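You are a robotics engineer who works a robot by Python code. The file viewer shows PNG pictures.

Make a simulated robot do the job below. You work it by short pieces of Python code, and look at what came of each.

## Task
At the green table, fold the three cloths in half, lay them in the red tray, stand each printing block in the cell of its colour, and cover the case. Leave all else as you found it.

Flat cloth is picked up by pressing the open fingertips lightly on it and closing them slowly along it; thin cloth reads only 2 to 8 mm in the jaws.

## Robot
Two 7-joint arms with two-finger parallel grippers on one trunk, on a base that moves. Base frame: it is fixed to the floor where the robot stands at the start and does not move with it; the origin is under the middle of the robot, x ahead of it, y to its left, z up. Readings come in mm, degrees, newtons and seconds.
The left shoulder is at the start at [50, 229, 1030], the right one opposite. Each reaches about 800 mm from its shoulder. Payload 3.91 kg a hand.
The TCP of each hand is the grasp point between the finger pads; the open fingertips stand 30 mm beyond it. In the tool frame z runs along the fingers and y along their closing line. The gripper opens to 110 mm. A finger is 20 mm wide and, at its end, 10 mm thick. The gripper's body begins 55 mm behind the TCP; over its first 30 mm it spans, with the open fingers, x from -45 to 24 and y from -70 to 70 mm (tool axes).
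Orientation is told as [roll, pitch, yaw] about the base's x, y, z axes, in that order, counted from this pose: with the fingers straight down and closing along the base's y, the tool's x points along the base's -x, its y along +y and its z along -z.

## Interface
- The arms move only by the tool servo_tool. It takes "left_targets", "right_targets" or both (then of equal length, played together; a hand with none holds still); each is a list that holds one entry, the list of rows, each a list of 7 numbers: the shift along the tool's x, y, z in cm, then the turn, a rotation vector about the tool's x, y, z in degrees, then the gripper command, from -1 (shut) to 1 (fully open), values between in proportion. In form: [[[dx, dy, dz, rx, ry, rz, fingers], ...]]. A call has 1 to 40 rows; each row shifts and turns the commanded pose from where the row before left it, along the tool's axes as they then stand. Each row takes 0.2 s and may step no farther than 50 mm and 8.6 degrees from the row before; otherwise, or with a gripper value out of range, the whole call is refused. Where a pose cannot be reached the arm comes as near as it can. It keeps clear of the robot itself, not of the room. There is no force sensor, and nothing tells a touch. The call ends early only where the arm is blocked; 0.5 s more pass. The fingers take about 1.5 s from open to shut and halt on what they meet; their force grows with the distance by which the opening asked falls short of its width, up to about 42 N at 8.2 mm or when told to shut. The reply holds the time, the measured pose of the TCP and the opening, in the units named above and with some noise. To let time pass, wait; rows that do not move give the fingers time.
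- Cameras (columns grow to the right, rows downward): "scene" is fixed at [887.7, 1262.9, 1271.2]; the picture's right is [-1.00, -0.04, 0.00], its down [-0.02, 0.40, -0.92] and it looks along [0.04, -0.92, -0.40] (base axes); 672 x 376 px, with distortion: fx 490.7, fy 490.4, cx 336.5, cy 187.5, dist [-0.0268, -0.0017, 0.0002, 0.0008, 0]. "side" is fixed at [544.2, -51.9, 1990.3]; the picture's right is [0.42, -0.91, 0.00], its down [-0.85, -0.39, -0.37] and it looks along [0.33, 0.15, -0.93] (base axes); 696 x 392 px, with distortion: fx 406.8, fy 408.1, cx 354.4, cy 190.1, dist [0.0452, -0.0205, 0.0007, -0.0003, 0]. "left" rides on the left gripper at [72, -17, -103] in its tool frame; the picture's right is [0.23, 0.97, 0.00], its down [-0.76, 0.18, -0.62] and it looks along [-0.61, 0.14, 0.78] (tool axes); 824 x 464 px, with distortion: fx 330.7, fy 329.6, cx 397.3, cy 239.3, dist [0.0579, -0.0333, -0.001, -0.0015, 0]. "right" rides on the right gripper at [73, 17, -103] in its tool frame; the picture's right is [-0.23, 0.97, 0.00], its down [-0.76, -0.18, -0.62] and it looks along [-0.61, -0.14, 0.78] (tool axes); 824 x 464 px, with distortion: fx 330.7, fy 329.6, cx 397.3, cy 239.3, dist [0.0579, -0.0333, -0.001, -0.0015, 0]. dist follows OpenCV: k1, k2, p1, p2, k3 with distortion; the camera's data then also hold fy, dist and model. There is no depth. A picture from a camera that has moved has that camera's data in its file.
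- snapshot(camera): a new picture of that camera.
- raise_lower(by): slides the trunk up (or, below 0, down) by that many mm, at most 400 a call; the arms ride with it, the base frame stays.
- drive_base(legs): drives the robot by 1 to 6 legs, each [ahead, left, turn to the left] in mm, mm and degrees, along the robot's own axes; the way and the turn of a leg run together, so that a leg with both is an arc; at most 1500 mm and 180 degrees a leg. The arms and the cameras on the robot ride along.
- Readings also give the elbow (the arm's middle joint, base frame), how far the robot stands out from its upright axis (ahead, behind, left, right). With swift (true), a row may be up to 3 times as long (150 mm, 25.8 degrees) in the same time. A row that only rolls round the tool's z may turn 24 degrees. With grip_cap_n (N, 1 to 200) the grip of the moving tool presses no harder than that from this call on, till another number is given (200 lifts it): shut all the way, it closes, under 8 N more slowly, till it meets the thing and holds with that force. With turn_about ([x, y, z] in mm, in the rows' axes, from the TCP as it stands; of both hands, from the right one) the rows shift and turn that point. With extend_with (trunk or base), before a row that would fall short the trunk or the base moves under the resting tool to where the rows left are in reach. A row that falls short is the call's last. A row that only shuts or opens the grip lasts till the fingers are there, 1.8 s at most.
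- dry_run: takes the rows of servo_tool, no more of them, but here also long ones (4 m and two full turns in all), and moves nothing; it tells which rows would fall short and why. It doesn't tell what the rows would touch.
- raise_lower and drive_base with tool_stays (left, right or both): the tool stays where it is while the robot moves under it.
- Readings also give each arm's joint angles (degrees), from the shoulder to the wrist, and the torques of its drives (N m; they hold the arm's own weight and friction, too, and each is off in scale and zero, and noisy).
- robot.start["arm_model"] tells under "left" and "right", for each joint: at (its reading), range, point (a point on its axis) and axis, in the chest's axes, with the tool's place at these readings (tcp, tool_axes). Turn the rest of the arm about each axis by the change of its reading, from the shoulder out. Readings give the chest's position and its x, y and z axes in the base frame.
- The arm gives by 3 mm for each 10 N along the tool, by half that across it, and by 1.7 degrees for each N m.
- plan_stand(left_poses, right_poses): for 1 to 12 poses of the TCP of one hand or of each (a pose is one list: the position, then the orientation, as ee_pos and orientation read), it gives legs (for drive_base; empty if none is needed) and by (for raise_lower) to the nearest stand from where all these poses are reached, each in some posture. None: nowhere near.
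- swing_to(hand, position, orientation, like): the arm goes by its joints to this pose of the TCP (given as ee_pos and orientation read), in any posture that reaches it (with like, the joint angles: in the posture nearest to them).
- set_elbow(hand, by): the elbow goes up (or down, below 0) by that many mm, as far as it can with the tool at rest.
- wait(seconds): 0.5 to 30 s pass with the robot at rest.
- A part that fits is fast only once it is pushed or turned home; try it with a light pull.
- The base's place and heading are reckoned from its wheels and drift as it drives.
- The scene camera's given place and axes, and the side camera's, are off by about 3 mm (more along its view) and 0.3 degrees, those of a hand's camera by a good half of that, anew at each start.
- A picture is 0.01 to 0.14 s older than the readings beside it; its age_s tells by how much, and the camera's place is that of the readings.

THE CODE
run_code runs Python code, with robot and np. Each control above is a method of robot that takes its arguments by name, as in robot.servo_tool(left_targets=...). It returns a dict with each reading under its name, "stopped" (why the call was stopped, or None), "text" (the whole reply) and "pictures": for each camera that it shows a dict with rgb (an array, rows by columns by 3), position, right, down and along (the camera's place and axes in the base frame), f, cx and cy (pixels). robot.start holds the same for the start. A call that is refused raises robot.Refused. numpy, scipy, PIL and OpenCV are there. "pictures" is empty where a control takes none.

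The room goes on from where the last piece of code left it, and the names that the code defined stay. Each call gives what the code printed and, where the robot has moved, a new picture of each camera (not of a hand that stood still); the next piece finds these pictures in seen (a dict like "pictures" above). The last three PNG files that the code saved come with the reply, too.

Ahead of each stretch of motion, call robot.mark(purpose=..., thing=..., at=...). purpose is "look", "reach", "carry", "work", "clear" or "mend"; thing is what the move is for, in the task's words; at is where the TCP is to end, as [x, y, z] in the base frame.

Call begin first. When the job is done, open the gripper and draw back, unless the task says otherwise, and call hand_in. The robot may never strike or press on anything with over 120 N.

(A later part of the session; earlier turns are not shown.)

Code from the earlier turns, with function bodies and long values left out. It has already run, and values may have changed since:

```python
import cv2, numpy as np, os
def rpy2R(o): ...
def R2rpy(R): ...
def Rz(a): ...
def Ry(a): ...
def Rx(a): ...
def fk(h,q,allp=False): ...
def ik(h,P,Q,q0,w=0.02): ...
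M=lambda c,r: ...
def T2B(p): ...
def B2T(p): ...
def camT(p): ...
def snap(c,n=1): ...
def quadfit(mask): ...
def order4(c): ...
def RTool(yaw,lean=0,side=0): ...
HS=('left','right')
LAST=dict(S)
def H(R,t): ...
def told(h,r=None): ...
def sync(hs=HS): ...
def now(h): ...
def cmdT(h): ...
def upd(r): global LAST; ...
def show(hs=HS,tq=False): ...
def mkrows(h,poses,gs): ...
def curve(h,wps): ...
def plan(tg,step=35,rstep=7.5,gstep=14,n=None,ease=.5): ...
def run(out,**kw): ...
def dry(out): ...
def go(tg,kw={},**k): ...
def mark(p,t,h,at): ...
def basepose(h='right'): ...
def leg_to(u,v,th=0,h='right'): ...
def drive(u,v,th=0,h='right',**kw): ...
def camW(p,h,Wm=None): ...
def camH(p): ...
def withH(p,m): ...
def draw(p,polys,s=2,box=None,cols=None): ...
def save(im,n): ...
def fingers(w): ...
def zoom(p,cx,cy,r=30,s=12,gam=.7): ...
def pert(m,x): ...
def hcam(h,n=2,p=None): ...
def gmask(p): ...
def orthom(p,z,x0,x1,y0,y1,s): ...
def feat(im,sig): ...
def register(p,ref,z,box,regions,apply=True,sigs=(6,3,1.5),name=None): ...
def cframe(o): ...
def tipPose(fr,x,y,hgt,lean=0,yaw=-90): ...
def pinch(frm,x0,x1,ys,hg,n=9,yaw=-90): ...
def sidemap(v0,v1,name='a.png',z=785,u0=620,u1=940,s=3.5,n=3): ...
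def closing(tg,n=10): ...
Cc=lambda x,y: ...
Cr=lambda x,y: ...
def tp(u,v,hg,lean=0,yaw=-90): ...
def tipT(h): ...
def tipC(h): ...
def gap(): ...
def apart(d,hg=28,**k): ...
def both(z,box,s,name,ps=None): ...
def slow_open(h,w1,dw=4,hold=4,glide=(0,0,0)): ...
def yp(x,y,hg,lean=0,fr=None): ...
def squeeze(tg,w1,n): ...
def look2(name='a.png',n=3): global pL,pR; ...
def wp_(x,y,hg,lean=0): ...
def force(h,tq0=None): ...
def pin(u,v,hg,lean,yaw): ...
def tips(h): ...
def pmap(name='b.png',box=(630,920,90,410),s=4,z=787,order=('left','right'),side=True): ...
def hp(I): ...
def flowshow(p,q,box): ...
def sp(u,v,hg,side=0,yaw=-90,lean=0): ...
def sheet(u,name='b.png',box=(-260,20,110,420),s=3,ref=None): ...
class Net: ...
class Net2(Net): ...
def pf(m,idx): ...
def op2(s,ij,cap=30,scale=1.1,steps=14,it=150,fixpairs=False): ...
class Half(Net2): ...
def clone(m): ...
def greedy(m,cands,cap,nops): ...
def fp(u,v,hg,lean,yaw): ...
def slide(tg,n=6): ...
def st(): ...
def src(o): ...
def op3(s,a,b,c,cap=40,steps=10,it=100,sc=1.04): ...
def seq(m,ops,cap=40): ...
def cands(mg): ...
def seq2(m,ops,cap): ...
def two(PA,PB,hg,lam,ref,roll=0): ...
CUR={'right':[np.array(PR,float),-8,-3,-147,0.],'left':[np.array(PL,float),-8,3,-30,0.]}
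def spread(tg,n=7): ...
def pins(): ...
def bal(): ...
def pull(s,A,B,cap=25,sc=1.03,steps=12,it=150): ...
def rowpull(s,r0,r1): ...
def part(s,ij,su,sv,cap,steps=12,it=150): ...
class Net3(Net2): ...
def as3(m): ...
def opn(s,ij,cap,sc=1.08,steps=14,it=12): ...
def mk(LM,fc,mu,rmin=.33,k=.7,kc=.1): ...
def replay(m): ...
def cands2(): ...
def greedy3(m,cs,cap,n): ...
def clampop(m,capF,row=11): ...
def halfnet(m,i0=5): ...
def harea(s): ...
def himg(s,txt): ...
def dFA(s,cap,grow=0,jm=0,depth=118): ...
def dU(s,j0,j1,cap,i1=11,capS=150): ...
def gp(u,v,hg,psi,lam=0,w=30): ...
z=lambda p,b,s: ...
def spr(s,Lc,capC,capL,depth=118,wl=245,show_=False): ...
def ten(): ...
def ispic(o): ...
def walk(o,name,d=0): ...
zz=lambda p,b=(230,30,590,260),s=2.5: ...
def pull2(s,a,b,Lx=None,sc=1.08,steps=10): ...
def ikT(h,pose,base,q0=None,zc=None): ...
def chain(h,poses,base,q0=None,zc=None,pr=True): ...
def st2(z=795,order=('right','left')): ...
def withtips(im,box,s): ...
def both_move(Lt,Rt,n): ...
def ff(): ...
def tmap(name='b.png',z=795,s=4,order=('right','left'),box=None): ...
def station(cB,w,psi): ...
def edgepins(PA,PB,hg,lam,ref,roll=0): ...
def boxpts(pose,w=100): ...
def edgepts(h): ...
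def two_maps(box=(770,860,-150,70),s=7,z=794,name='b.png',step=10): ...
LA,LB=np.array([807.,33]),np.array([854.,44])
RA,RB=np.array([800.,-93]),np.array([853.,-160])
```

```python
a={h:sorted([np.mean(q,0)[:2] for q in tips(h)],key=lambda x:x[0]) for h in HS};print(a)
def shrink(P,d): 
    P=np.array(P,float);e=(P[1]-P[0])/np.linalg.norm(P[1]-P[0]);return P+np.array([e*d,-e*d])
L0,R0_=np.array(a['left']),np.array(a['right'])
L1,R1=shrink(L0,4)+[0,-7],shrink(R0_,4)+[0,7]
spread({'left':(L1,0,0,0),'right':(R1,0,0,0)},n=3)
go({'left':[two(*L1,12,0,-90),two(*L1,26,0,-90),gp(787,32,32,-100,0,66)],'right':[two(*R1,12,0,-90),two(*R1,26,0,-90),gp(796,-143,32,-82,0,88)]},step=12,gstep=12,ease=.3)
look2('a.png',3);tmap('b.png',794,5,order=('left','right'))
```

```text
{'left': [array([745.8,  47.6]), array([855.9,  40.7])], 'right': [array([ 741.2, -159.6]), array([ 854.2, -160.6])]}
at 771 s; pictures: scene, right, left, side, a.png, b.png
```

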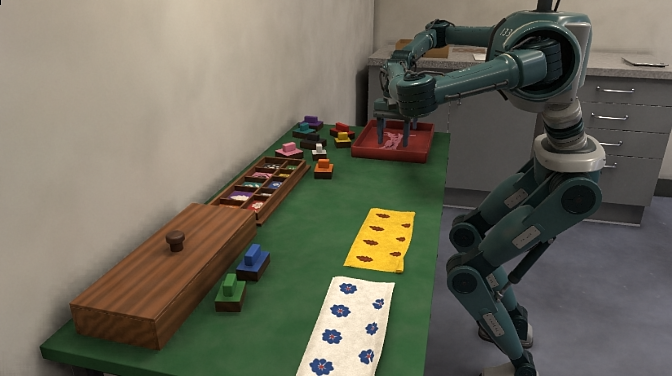

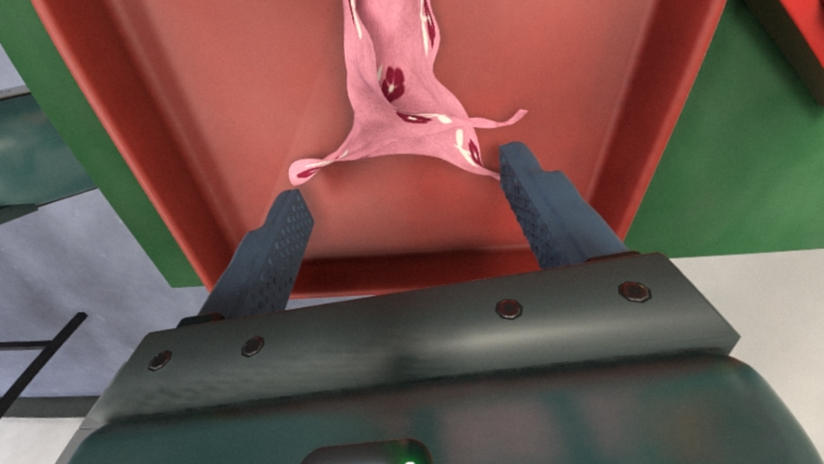

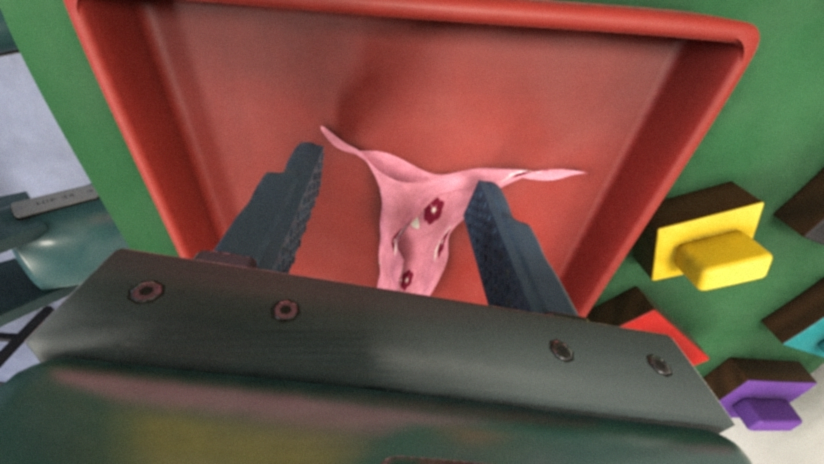

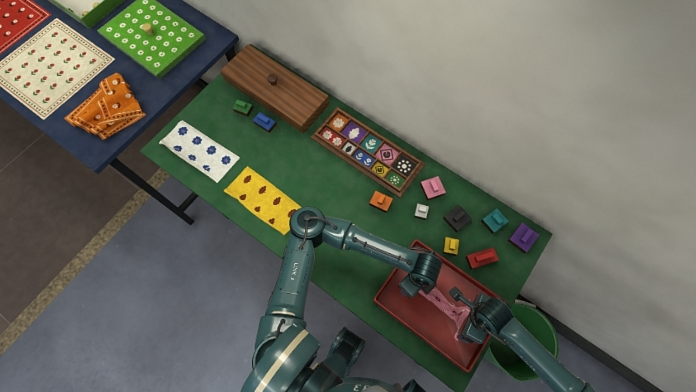

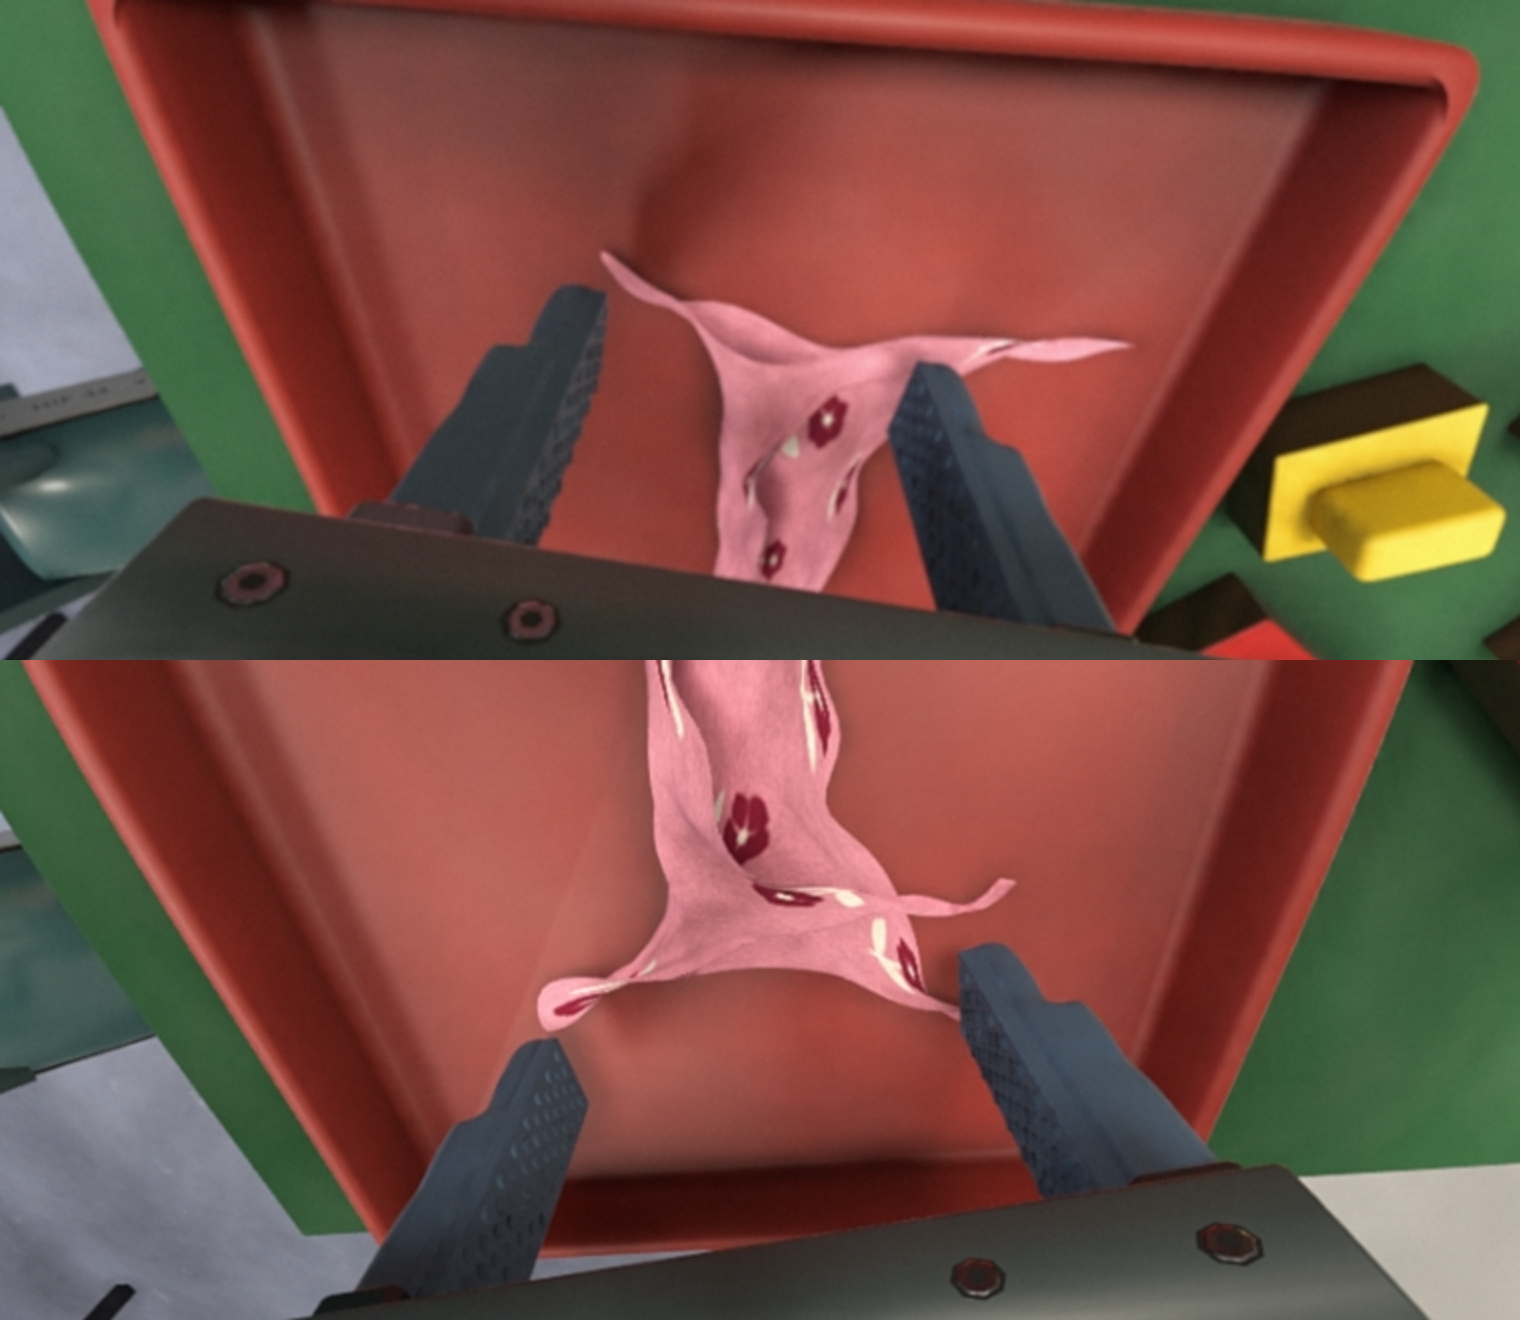

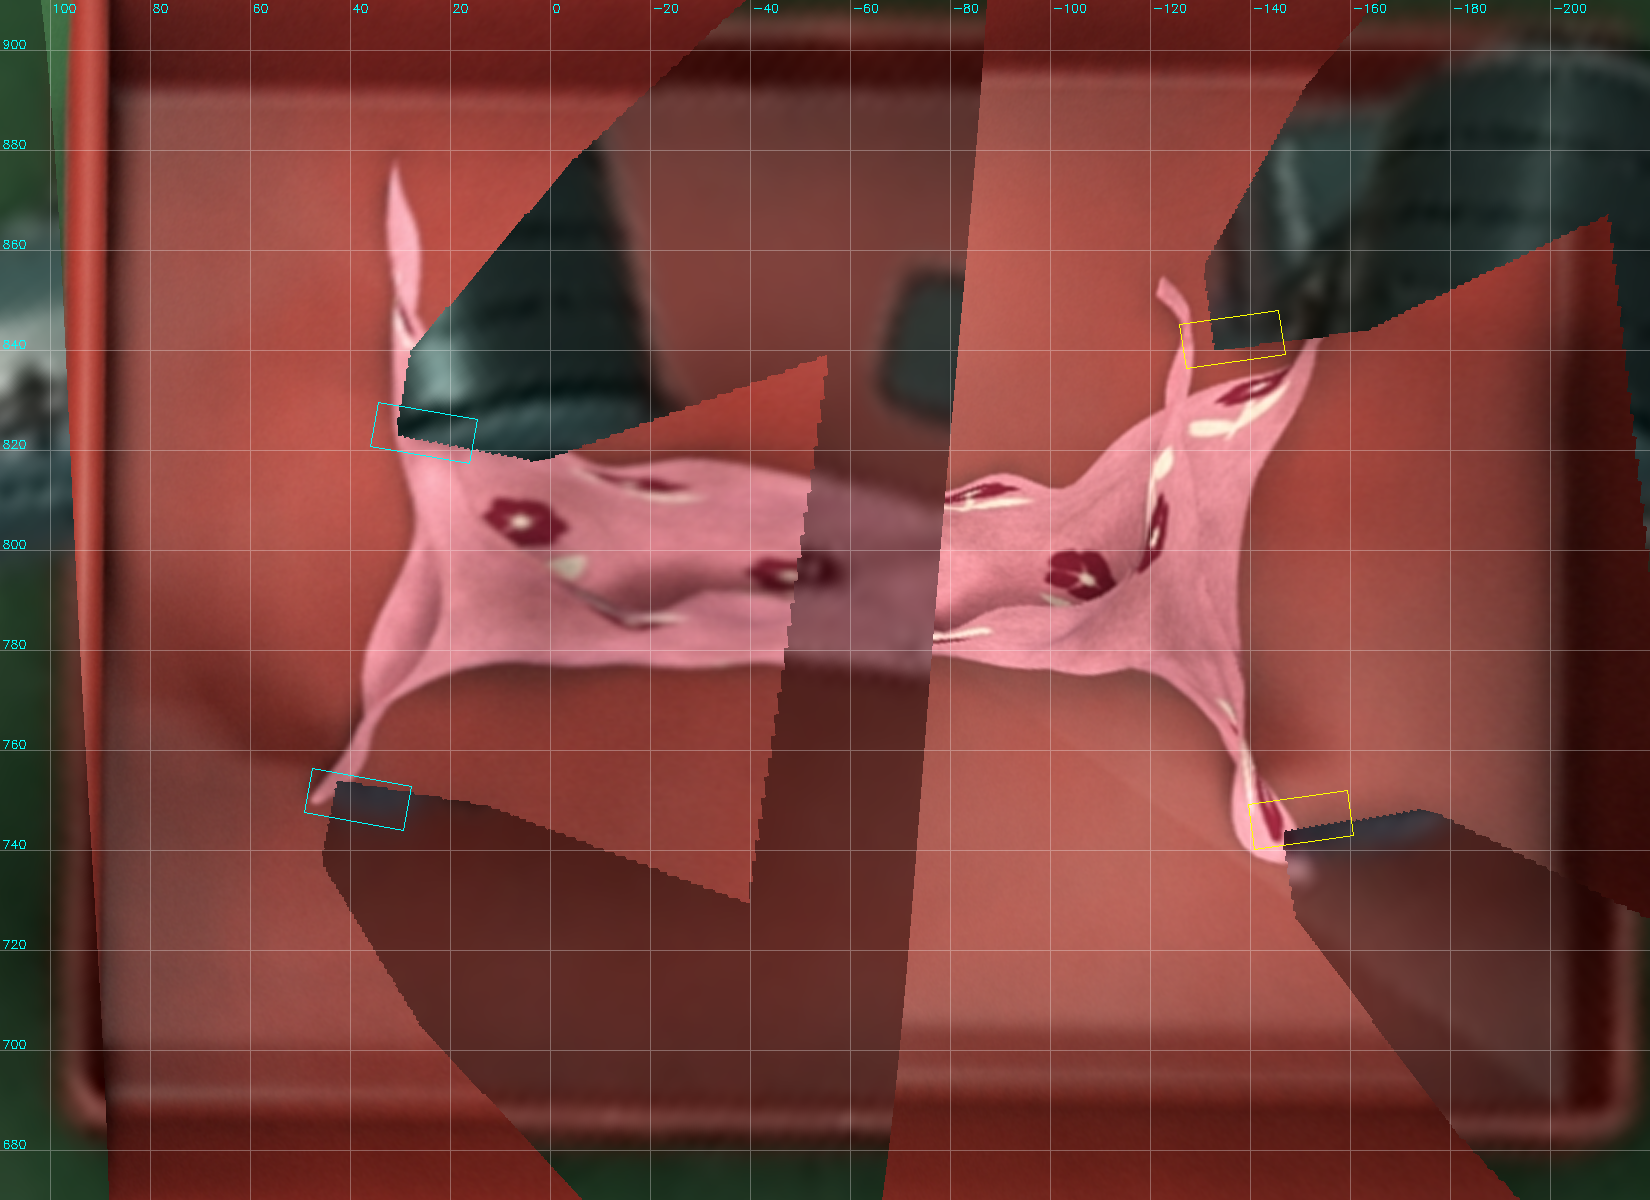

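```python
pL=hcam('left',10);im=pL['rgb'][140:260,360:600].astype(float);g=im.mean(2);g=g-cv2.GaussianBlur(g,(0,0),4)
a_=cv2.resize(pL['rgb'][140:260,360:600],None,fx=7,fy=7,interpolation=cv2.INTER_CUBIC);b_=cv2.resize(np.clip(128+g*9,0,255).astype(np.uint8),None,fx=7,fy=7,interpolation=cv2.INTER_CUBIC)
save(np.vstack([a_,np.dstack([b_]*3)]),'a.png')
```

```text
at 771 s; pictures: a.png
```

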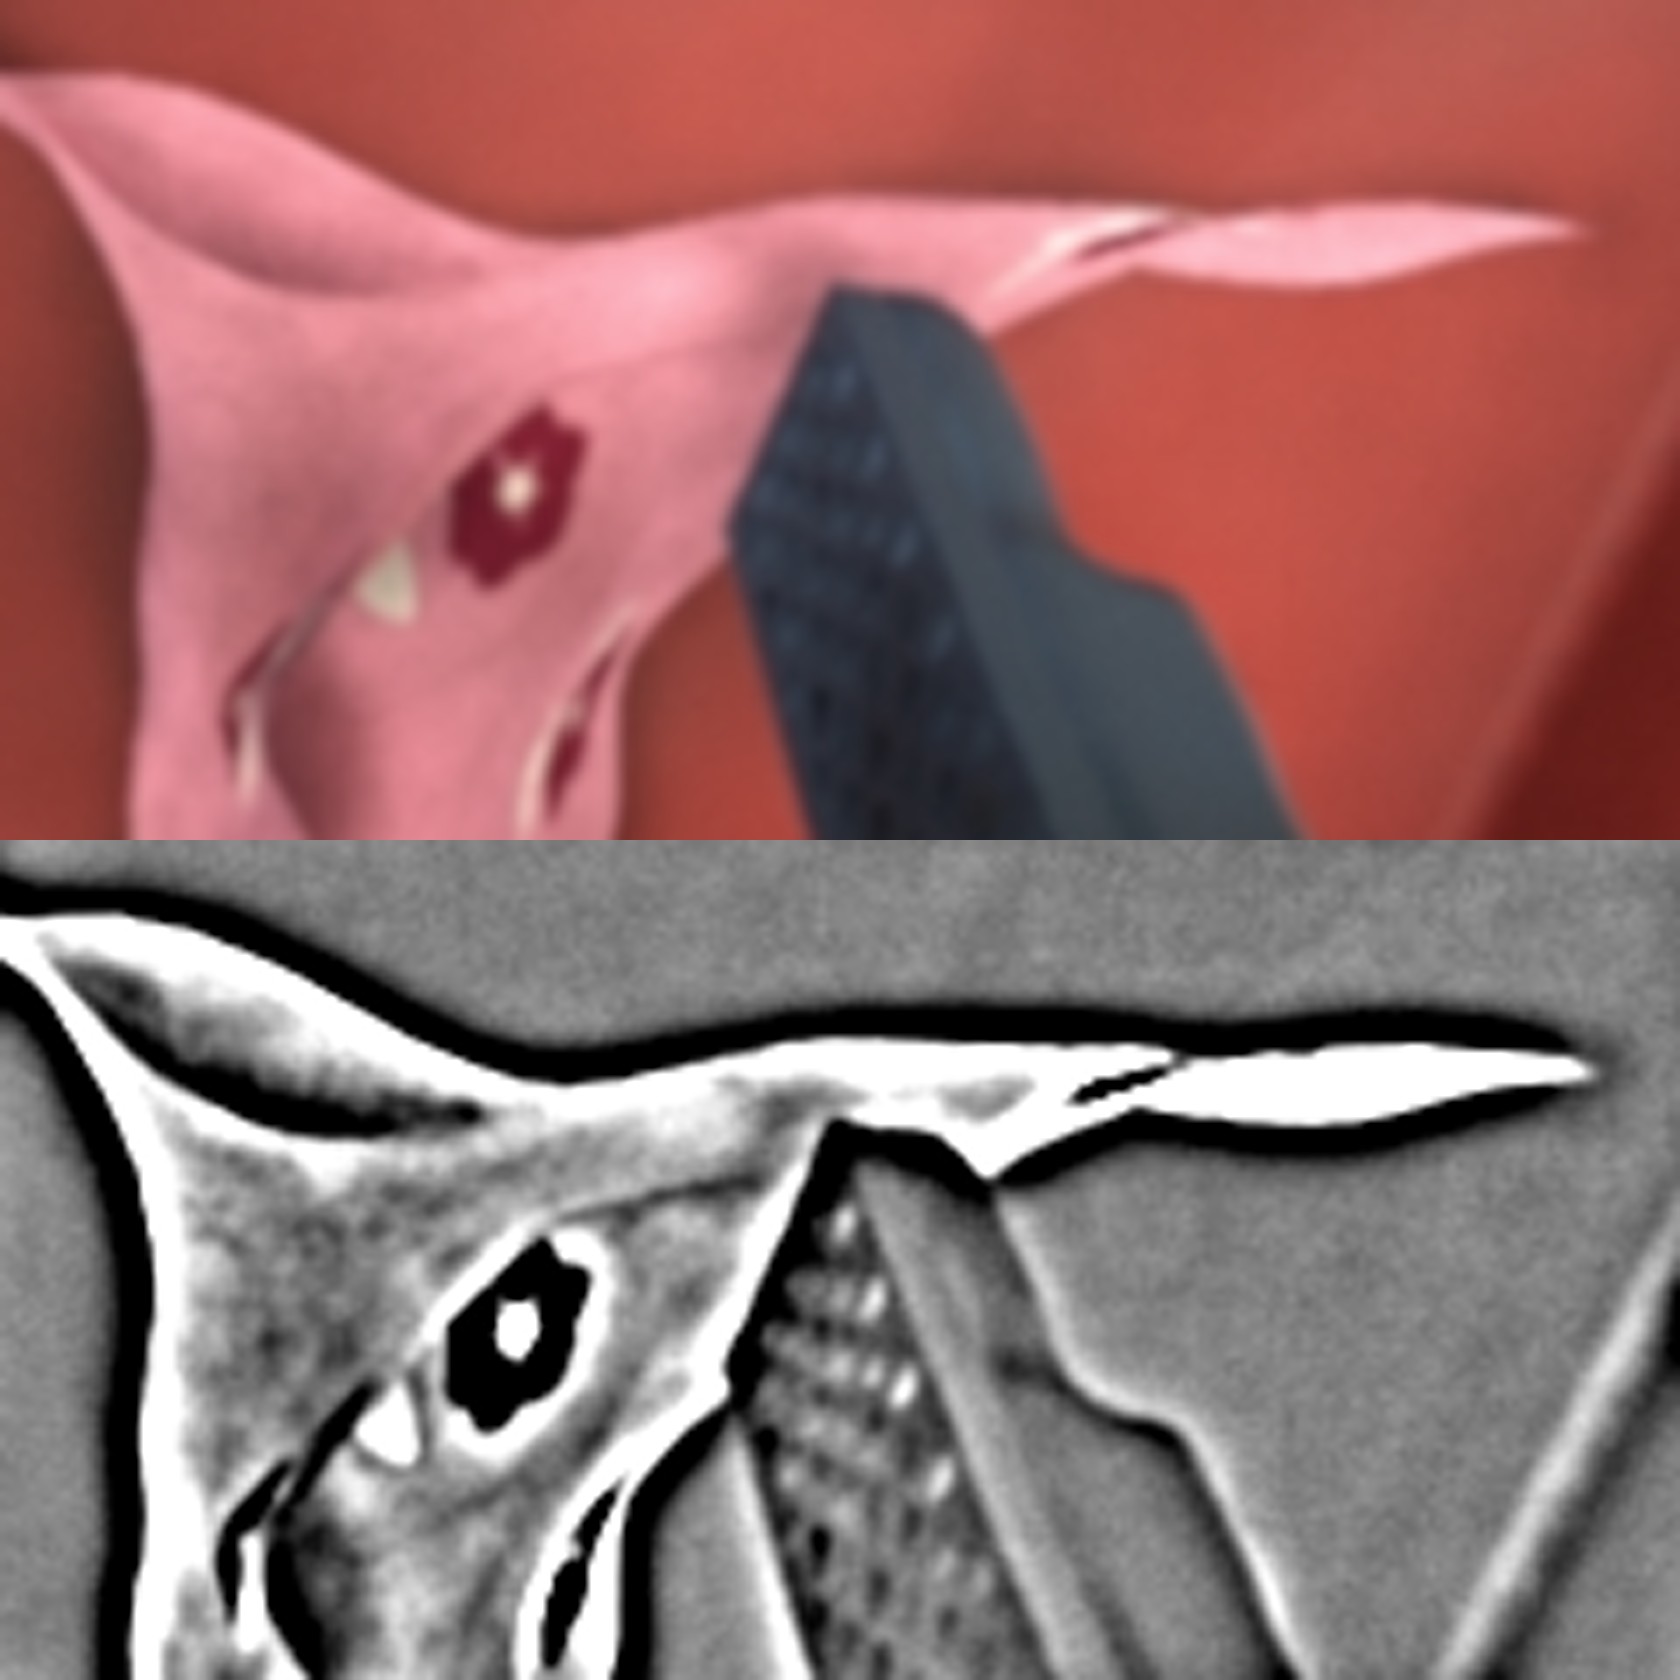

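```python
mark('mend','pink cloth: slide the upper corners onto the lower ones','left',[806,45,805])
LA,LB=np.array([759.,40]),np.array([817.5,23]);RA,RB=np.array([747.,-141]),np.array([840.,-125])
go({'left':[two(LA,LB,22,0,-104),two(LA,LB,11,0,-106)],'right':[two(RA,RB,22,0,-80),two(RA,RB,11,0,-80)]},step=9,gstep=10,ease=.3)
CUR['left']=[np.array([LA,LB]),11,0,-106,0];CUR['right']=[np.array([RA,RB]),11,0,-80,0]
TQL=np.array(LAST['left_joint torques']);TQR=np.array(LAST['right_joint torques'])
spread({'left':([LA,LB],-11,0,0),'right':([RA,RB],-11,0,0)},n=3)
spread({'left':([(757,45),(840,36)],-11,0,0),'right':([(746,-149),(850,-143)],-11,0,0)},n=6)
ff();look2('a.png',2);tmap('b.png',794,5,order=('left','right'))
```

```text
STOPPED: stopped in row 3 (left hand): the arm was blocked; the commanded pose is now the measured one
clock: 773.5
left_ee_pos: [781.4, -132.7, 817.8]
left_orientation: [0.6, 0.1, -117.4]
left_width: 52.7
left_joint angles: [74.3, 31.3, -85.9, 106.7, 75.5, -89.8, -30.3]
left_joint torques: [9.97, -0.62, 3.27, 0.98, 0.15, -0.07, 0.21]
left_elbow: [746.0, 165.9, 1012.0]
right_ee_pos: [747.4, -299.3, 818.5]
right_orientation: [0.2, -0.1, -92.2]
right_width: 86.0
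right_joint angles: [88.2, 29.1, -102.1, 105.4, -95.2, 77.9, -22.9]
right_joint torques: [7.84, -0.93, 3.36, 0.07, 0.25, 0.02, 0.06]
right_elbow: [605.0, -555.9, 1072.9]
left joints allow a turn about the tool's z of: [140.0, -210.0]
right joints allow a turn about the tool's z of: [190.0, -150.0]
trunk travel left (down, up): [-309.0, 194.0]
robot x, y, heading: [357.7, -127.9, -12.1]
stands out: [470.0, 300.0, 430.0, 420.0]
chest position: [357.8, -131.1, 1085.6]
chest axes: [[0.9774, -0.2116, 0.0015], [0.2116, 0.9774, 0.0], [-0.0015, 0.0003, 1.0]]
stopped in row 3 (left hand): the arm was blocked; the commanded pose is now the measured one
Traceback (most recent call last):
  File "code248", line 6, in <module>
    spread({'left':([LA,LB],-11,0,0),'right':([RA,RB],-11,0,0)},n=3)
    ~~~~~~^^^^^^^^^^^^^^^^^^^^^^^^^^^^^^^^^^^^^^^^^^^^^^^^^^^^^^^^^^
  File "code125", line 11, in spread
    return run(out)
  File "code7", line 57, in run
    raise RuntimeError('stopped')
RuntimeError: stopped
at 774 s; pictures: scene, right, left, side
```

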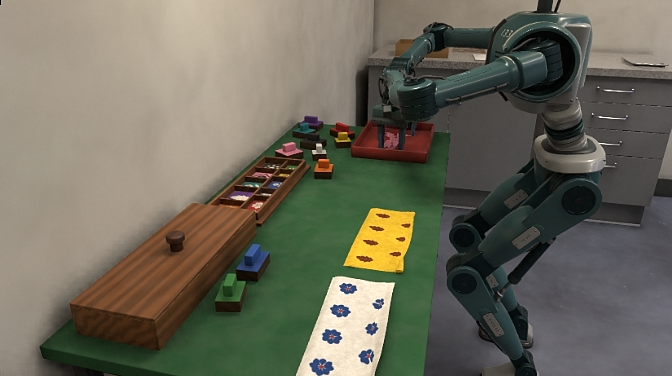

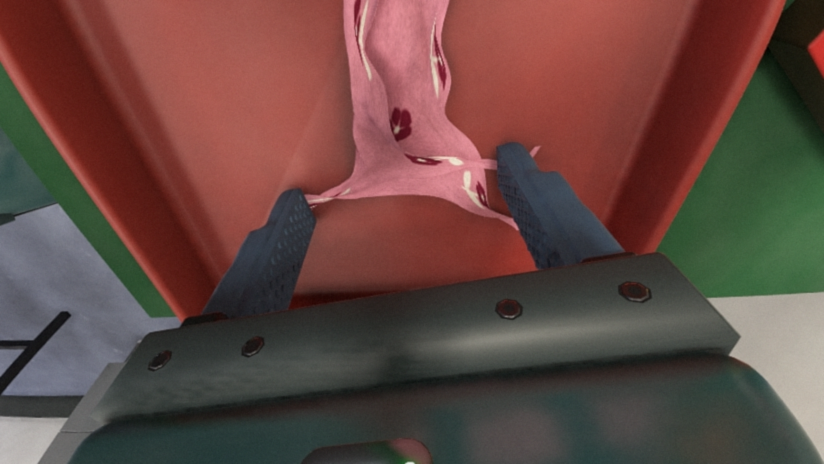

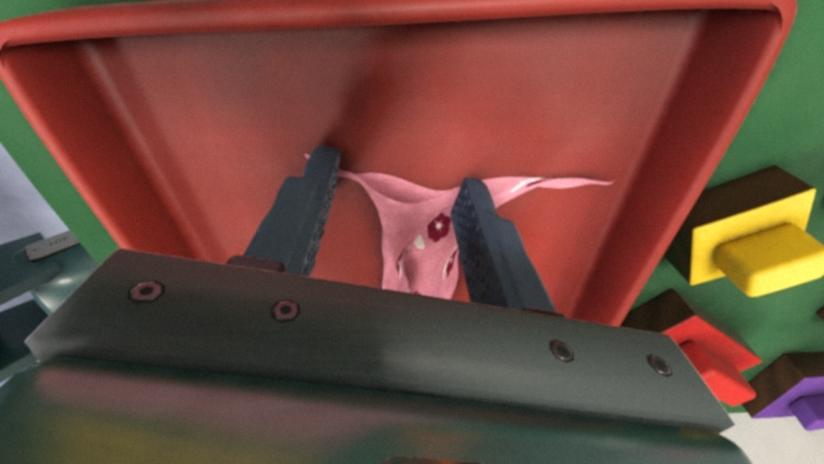

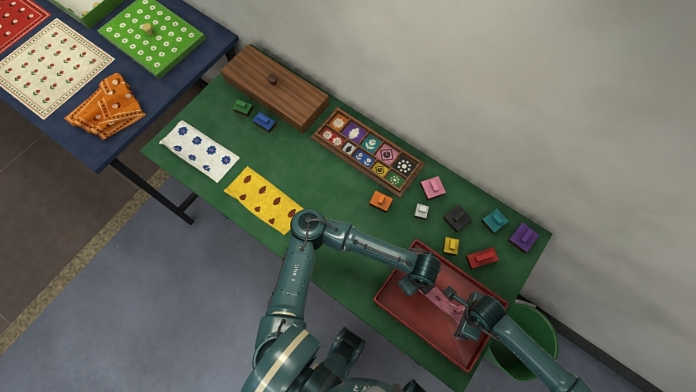

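```python
sync();mark('mend','pink cloth: slide the upper corners onto the lower ones','left',[806,45,805])
CUR['left']=[np.array([LA,LB])+[2,0],9,0,-106,0];CUR['right']=[np.array([RA,RB]),9.5,0,-80,0]
spread({'left':([LA,LB],-6,0,0),'right':([RA,RB],-7,0,0)},n=3)
spread({'left':([(757,45),(840,36)],-7,0,0),'right':([(746,-149),(850,-143)],-7,0,0)},n=6)
ff();look2('a.png',2);tmap('b.png',794,5,order=('left','right'))
```

```text
FL [-2.8 -9.8 31. ] FR [ 1.9 13.  23.4] wR 94.5
at 778 s; pictures: scene, right, left, side, a.png, b.png
```

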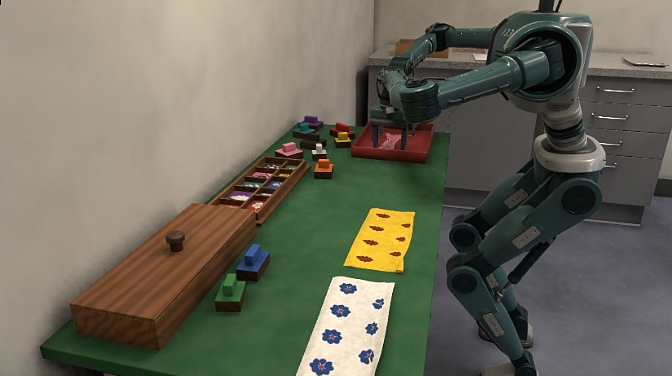

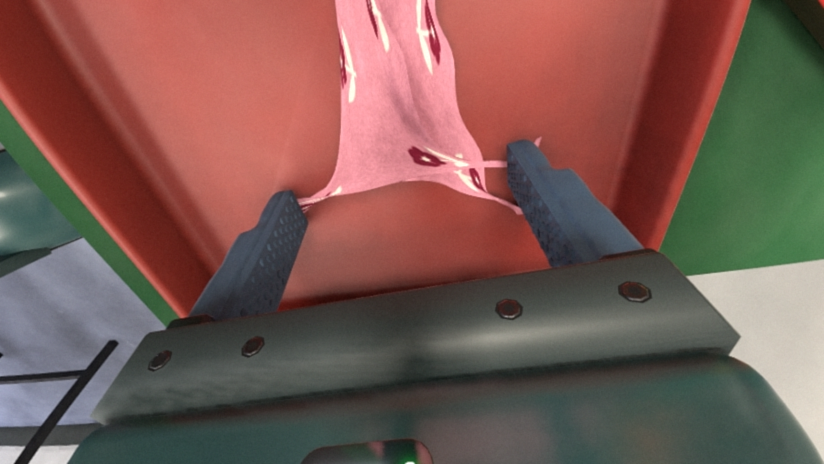

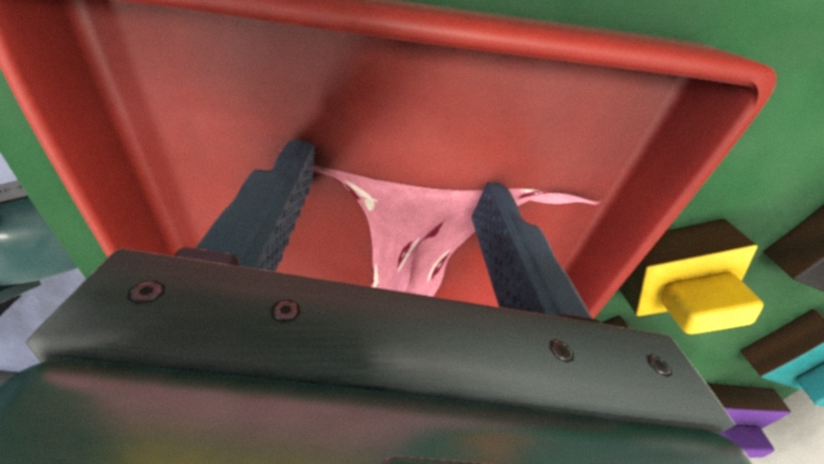

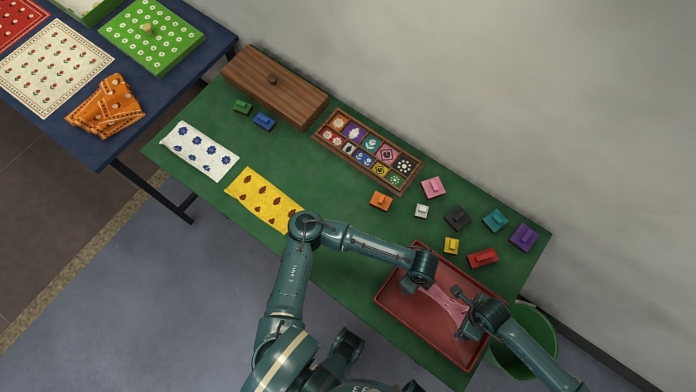

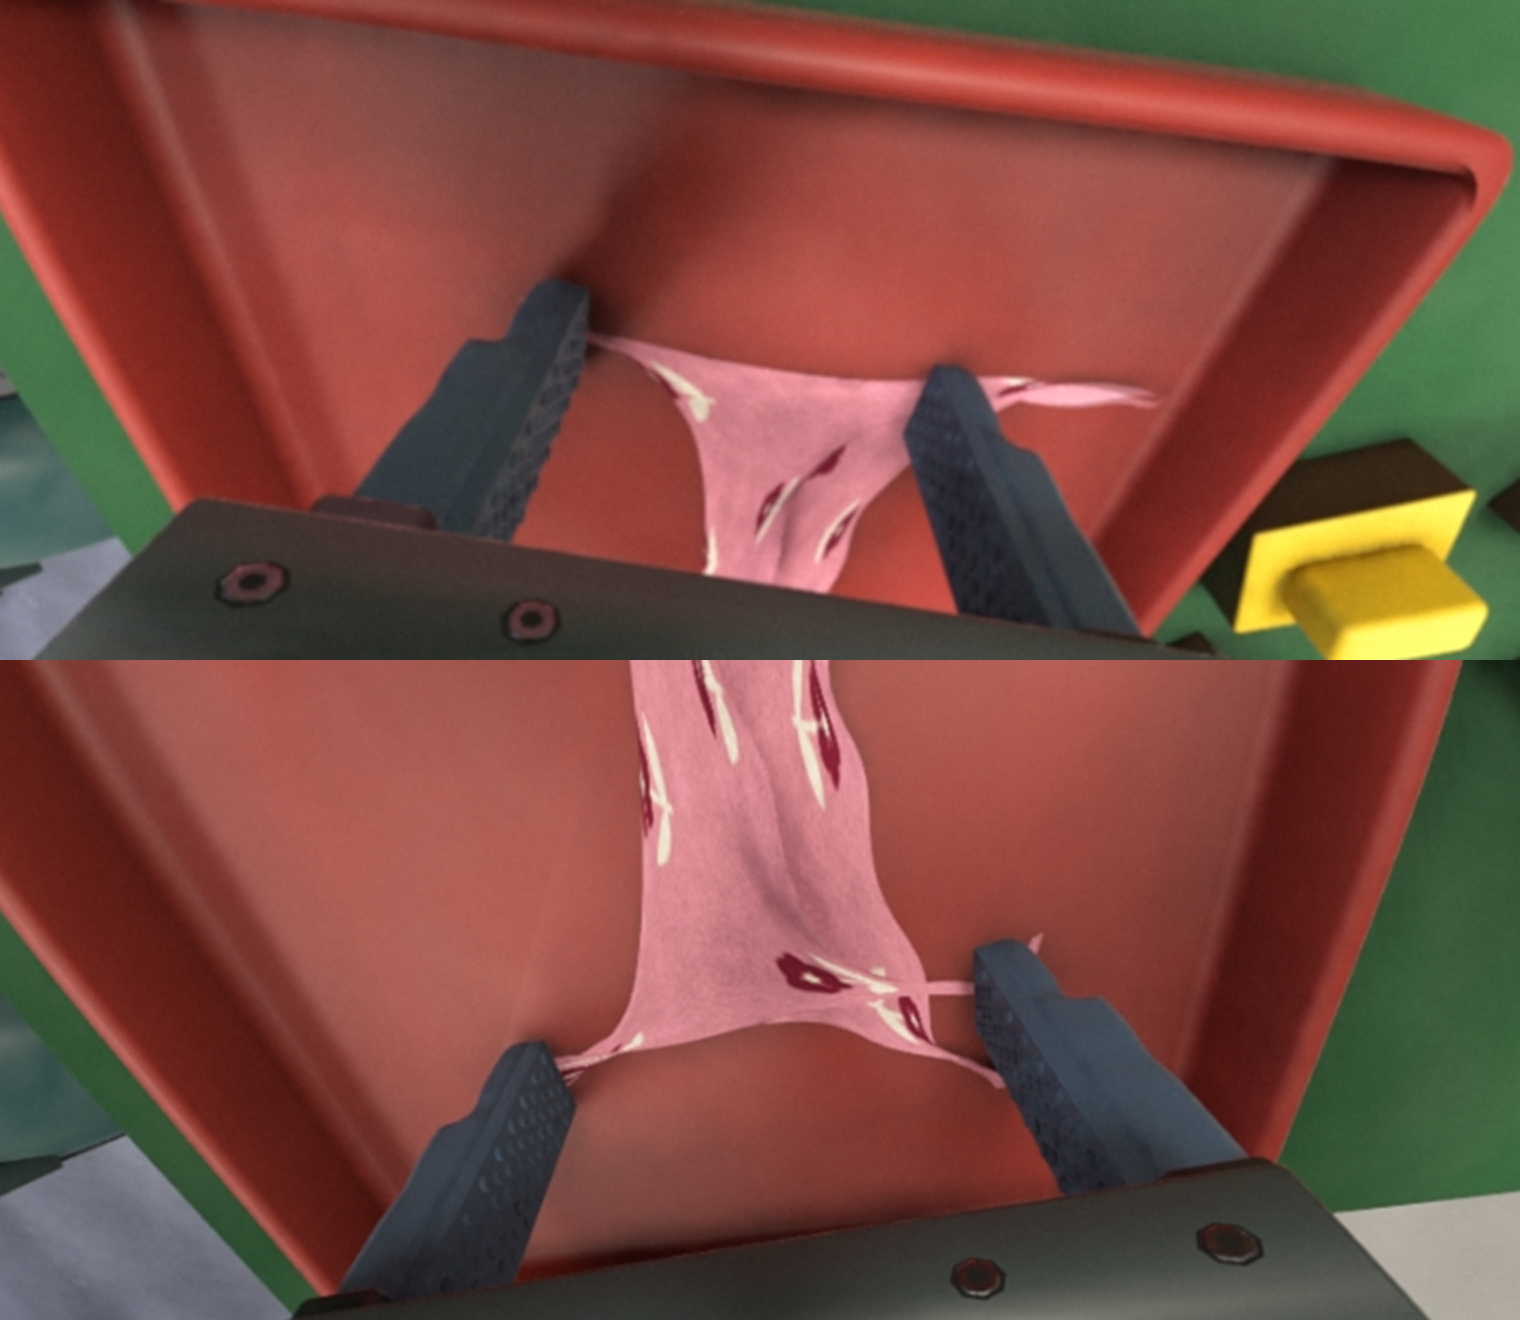

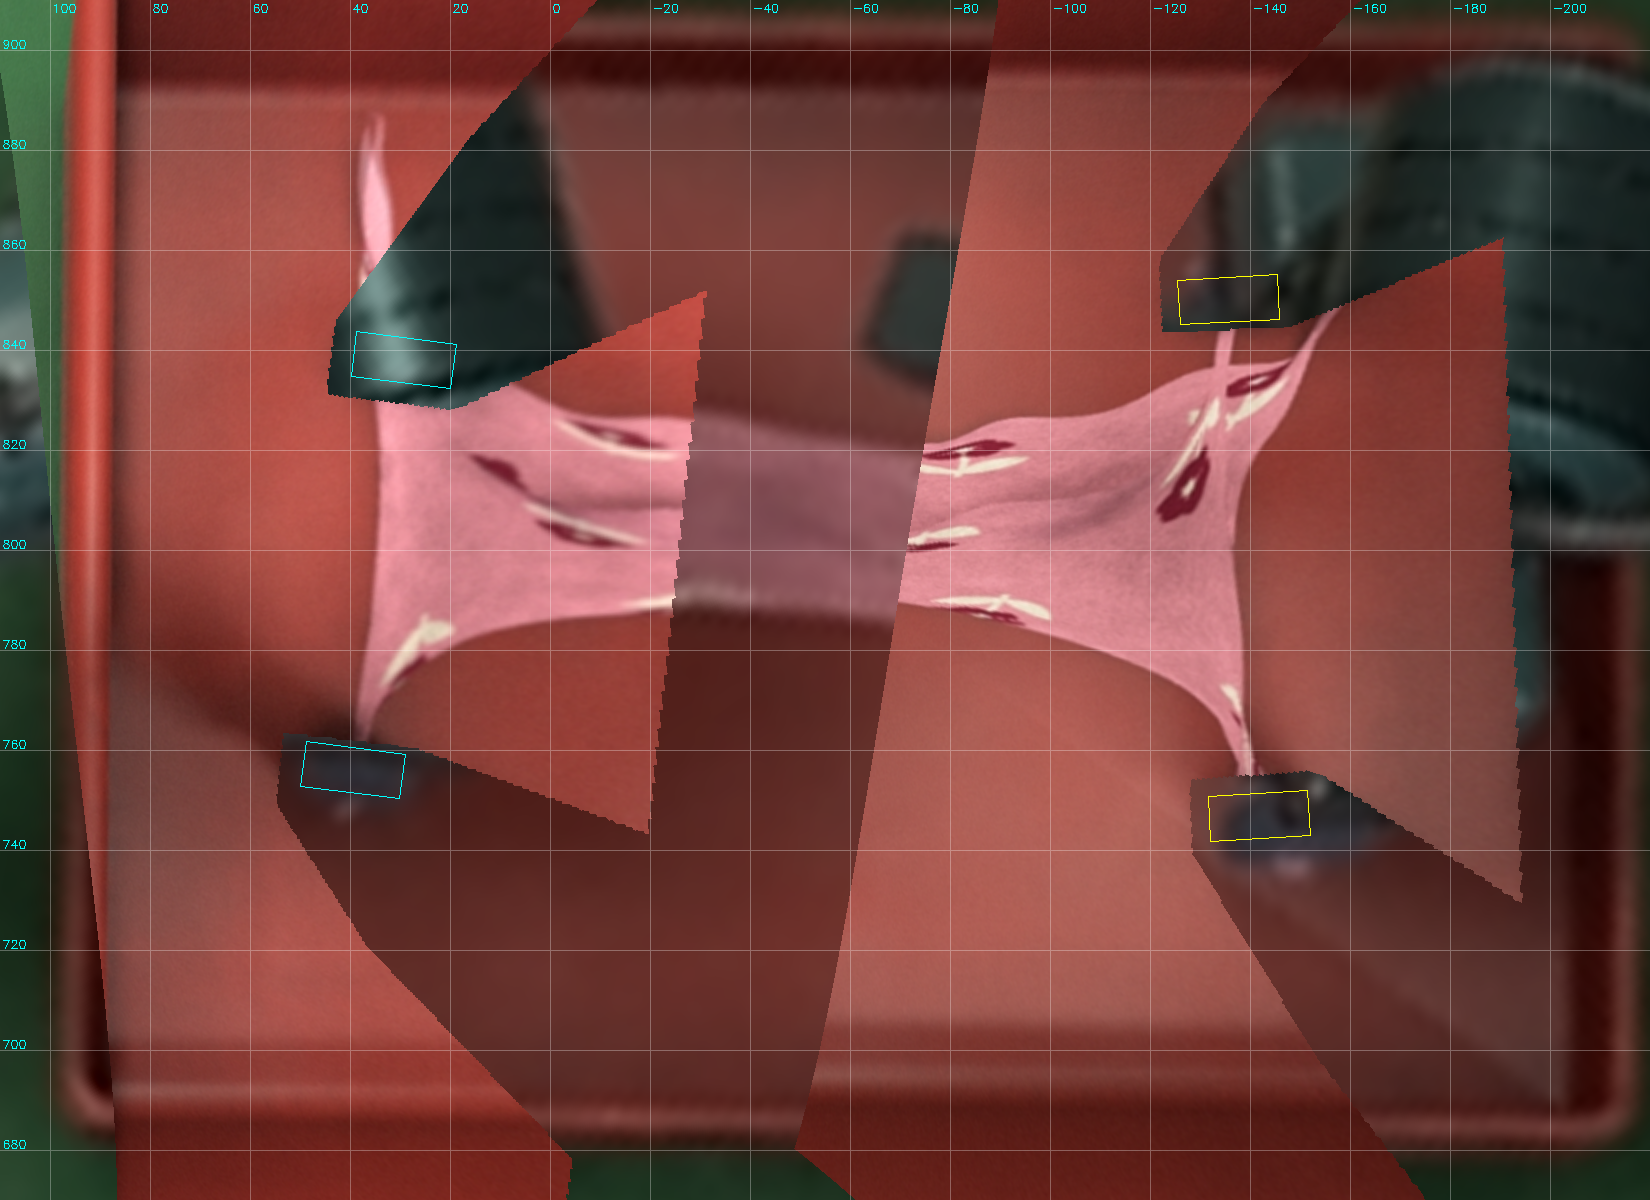

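```python
spread({'left':([(757,46),(858,40)],-7,0,0),'right':([(747,-153),(850,-158)],-8,0,0)},n=5)
ff();look2('a.png',2);tmap('b.png',794,5,order=('left','right'))
```

```text
FL [-5.4 -8.3 31.1] FR [ 1.8 12.4 24.4] wR 93.4
at 782 s; pictures: scene, right, left, side, a.png, b.png
```

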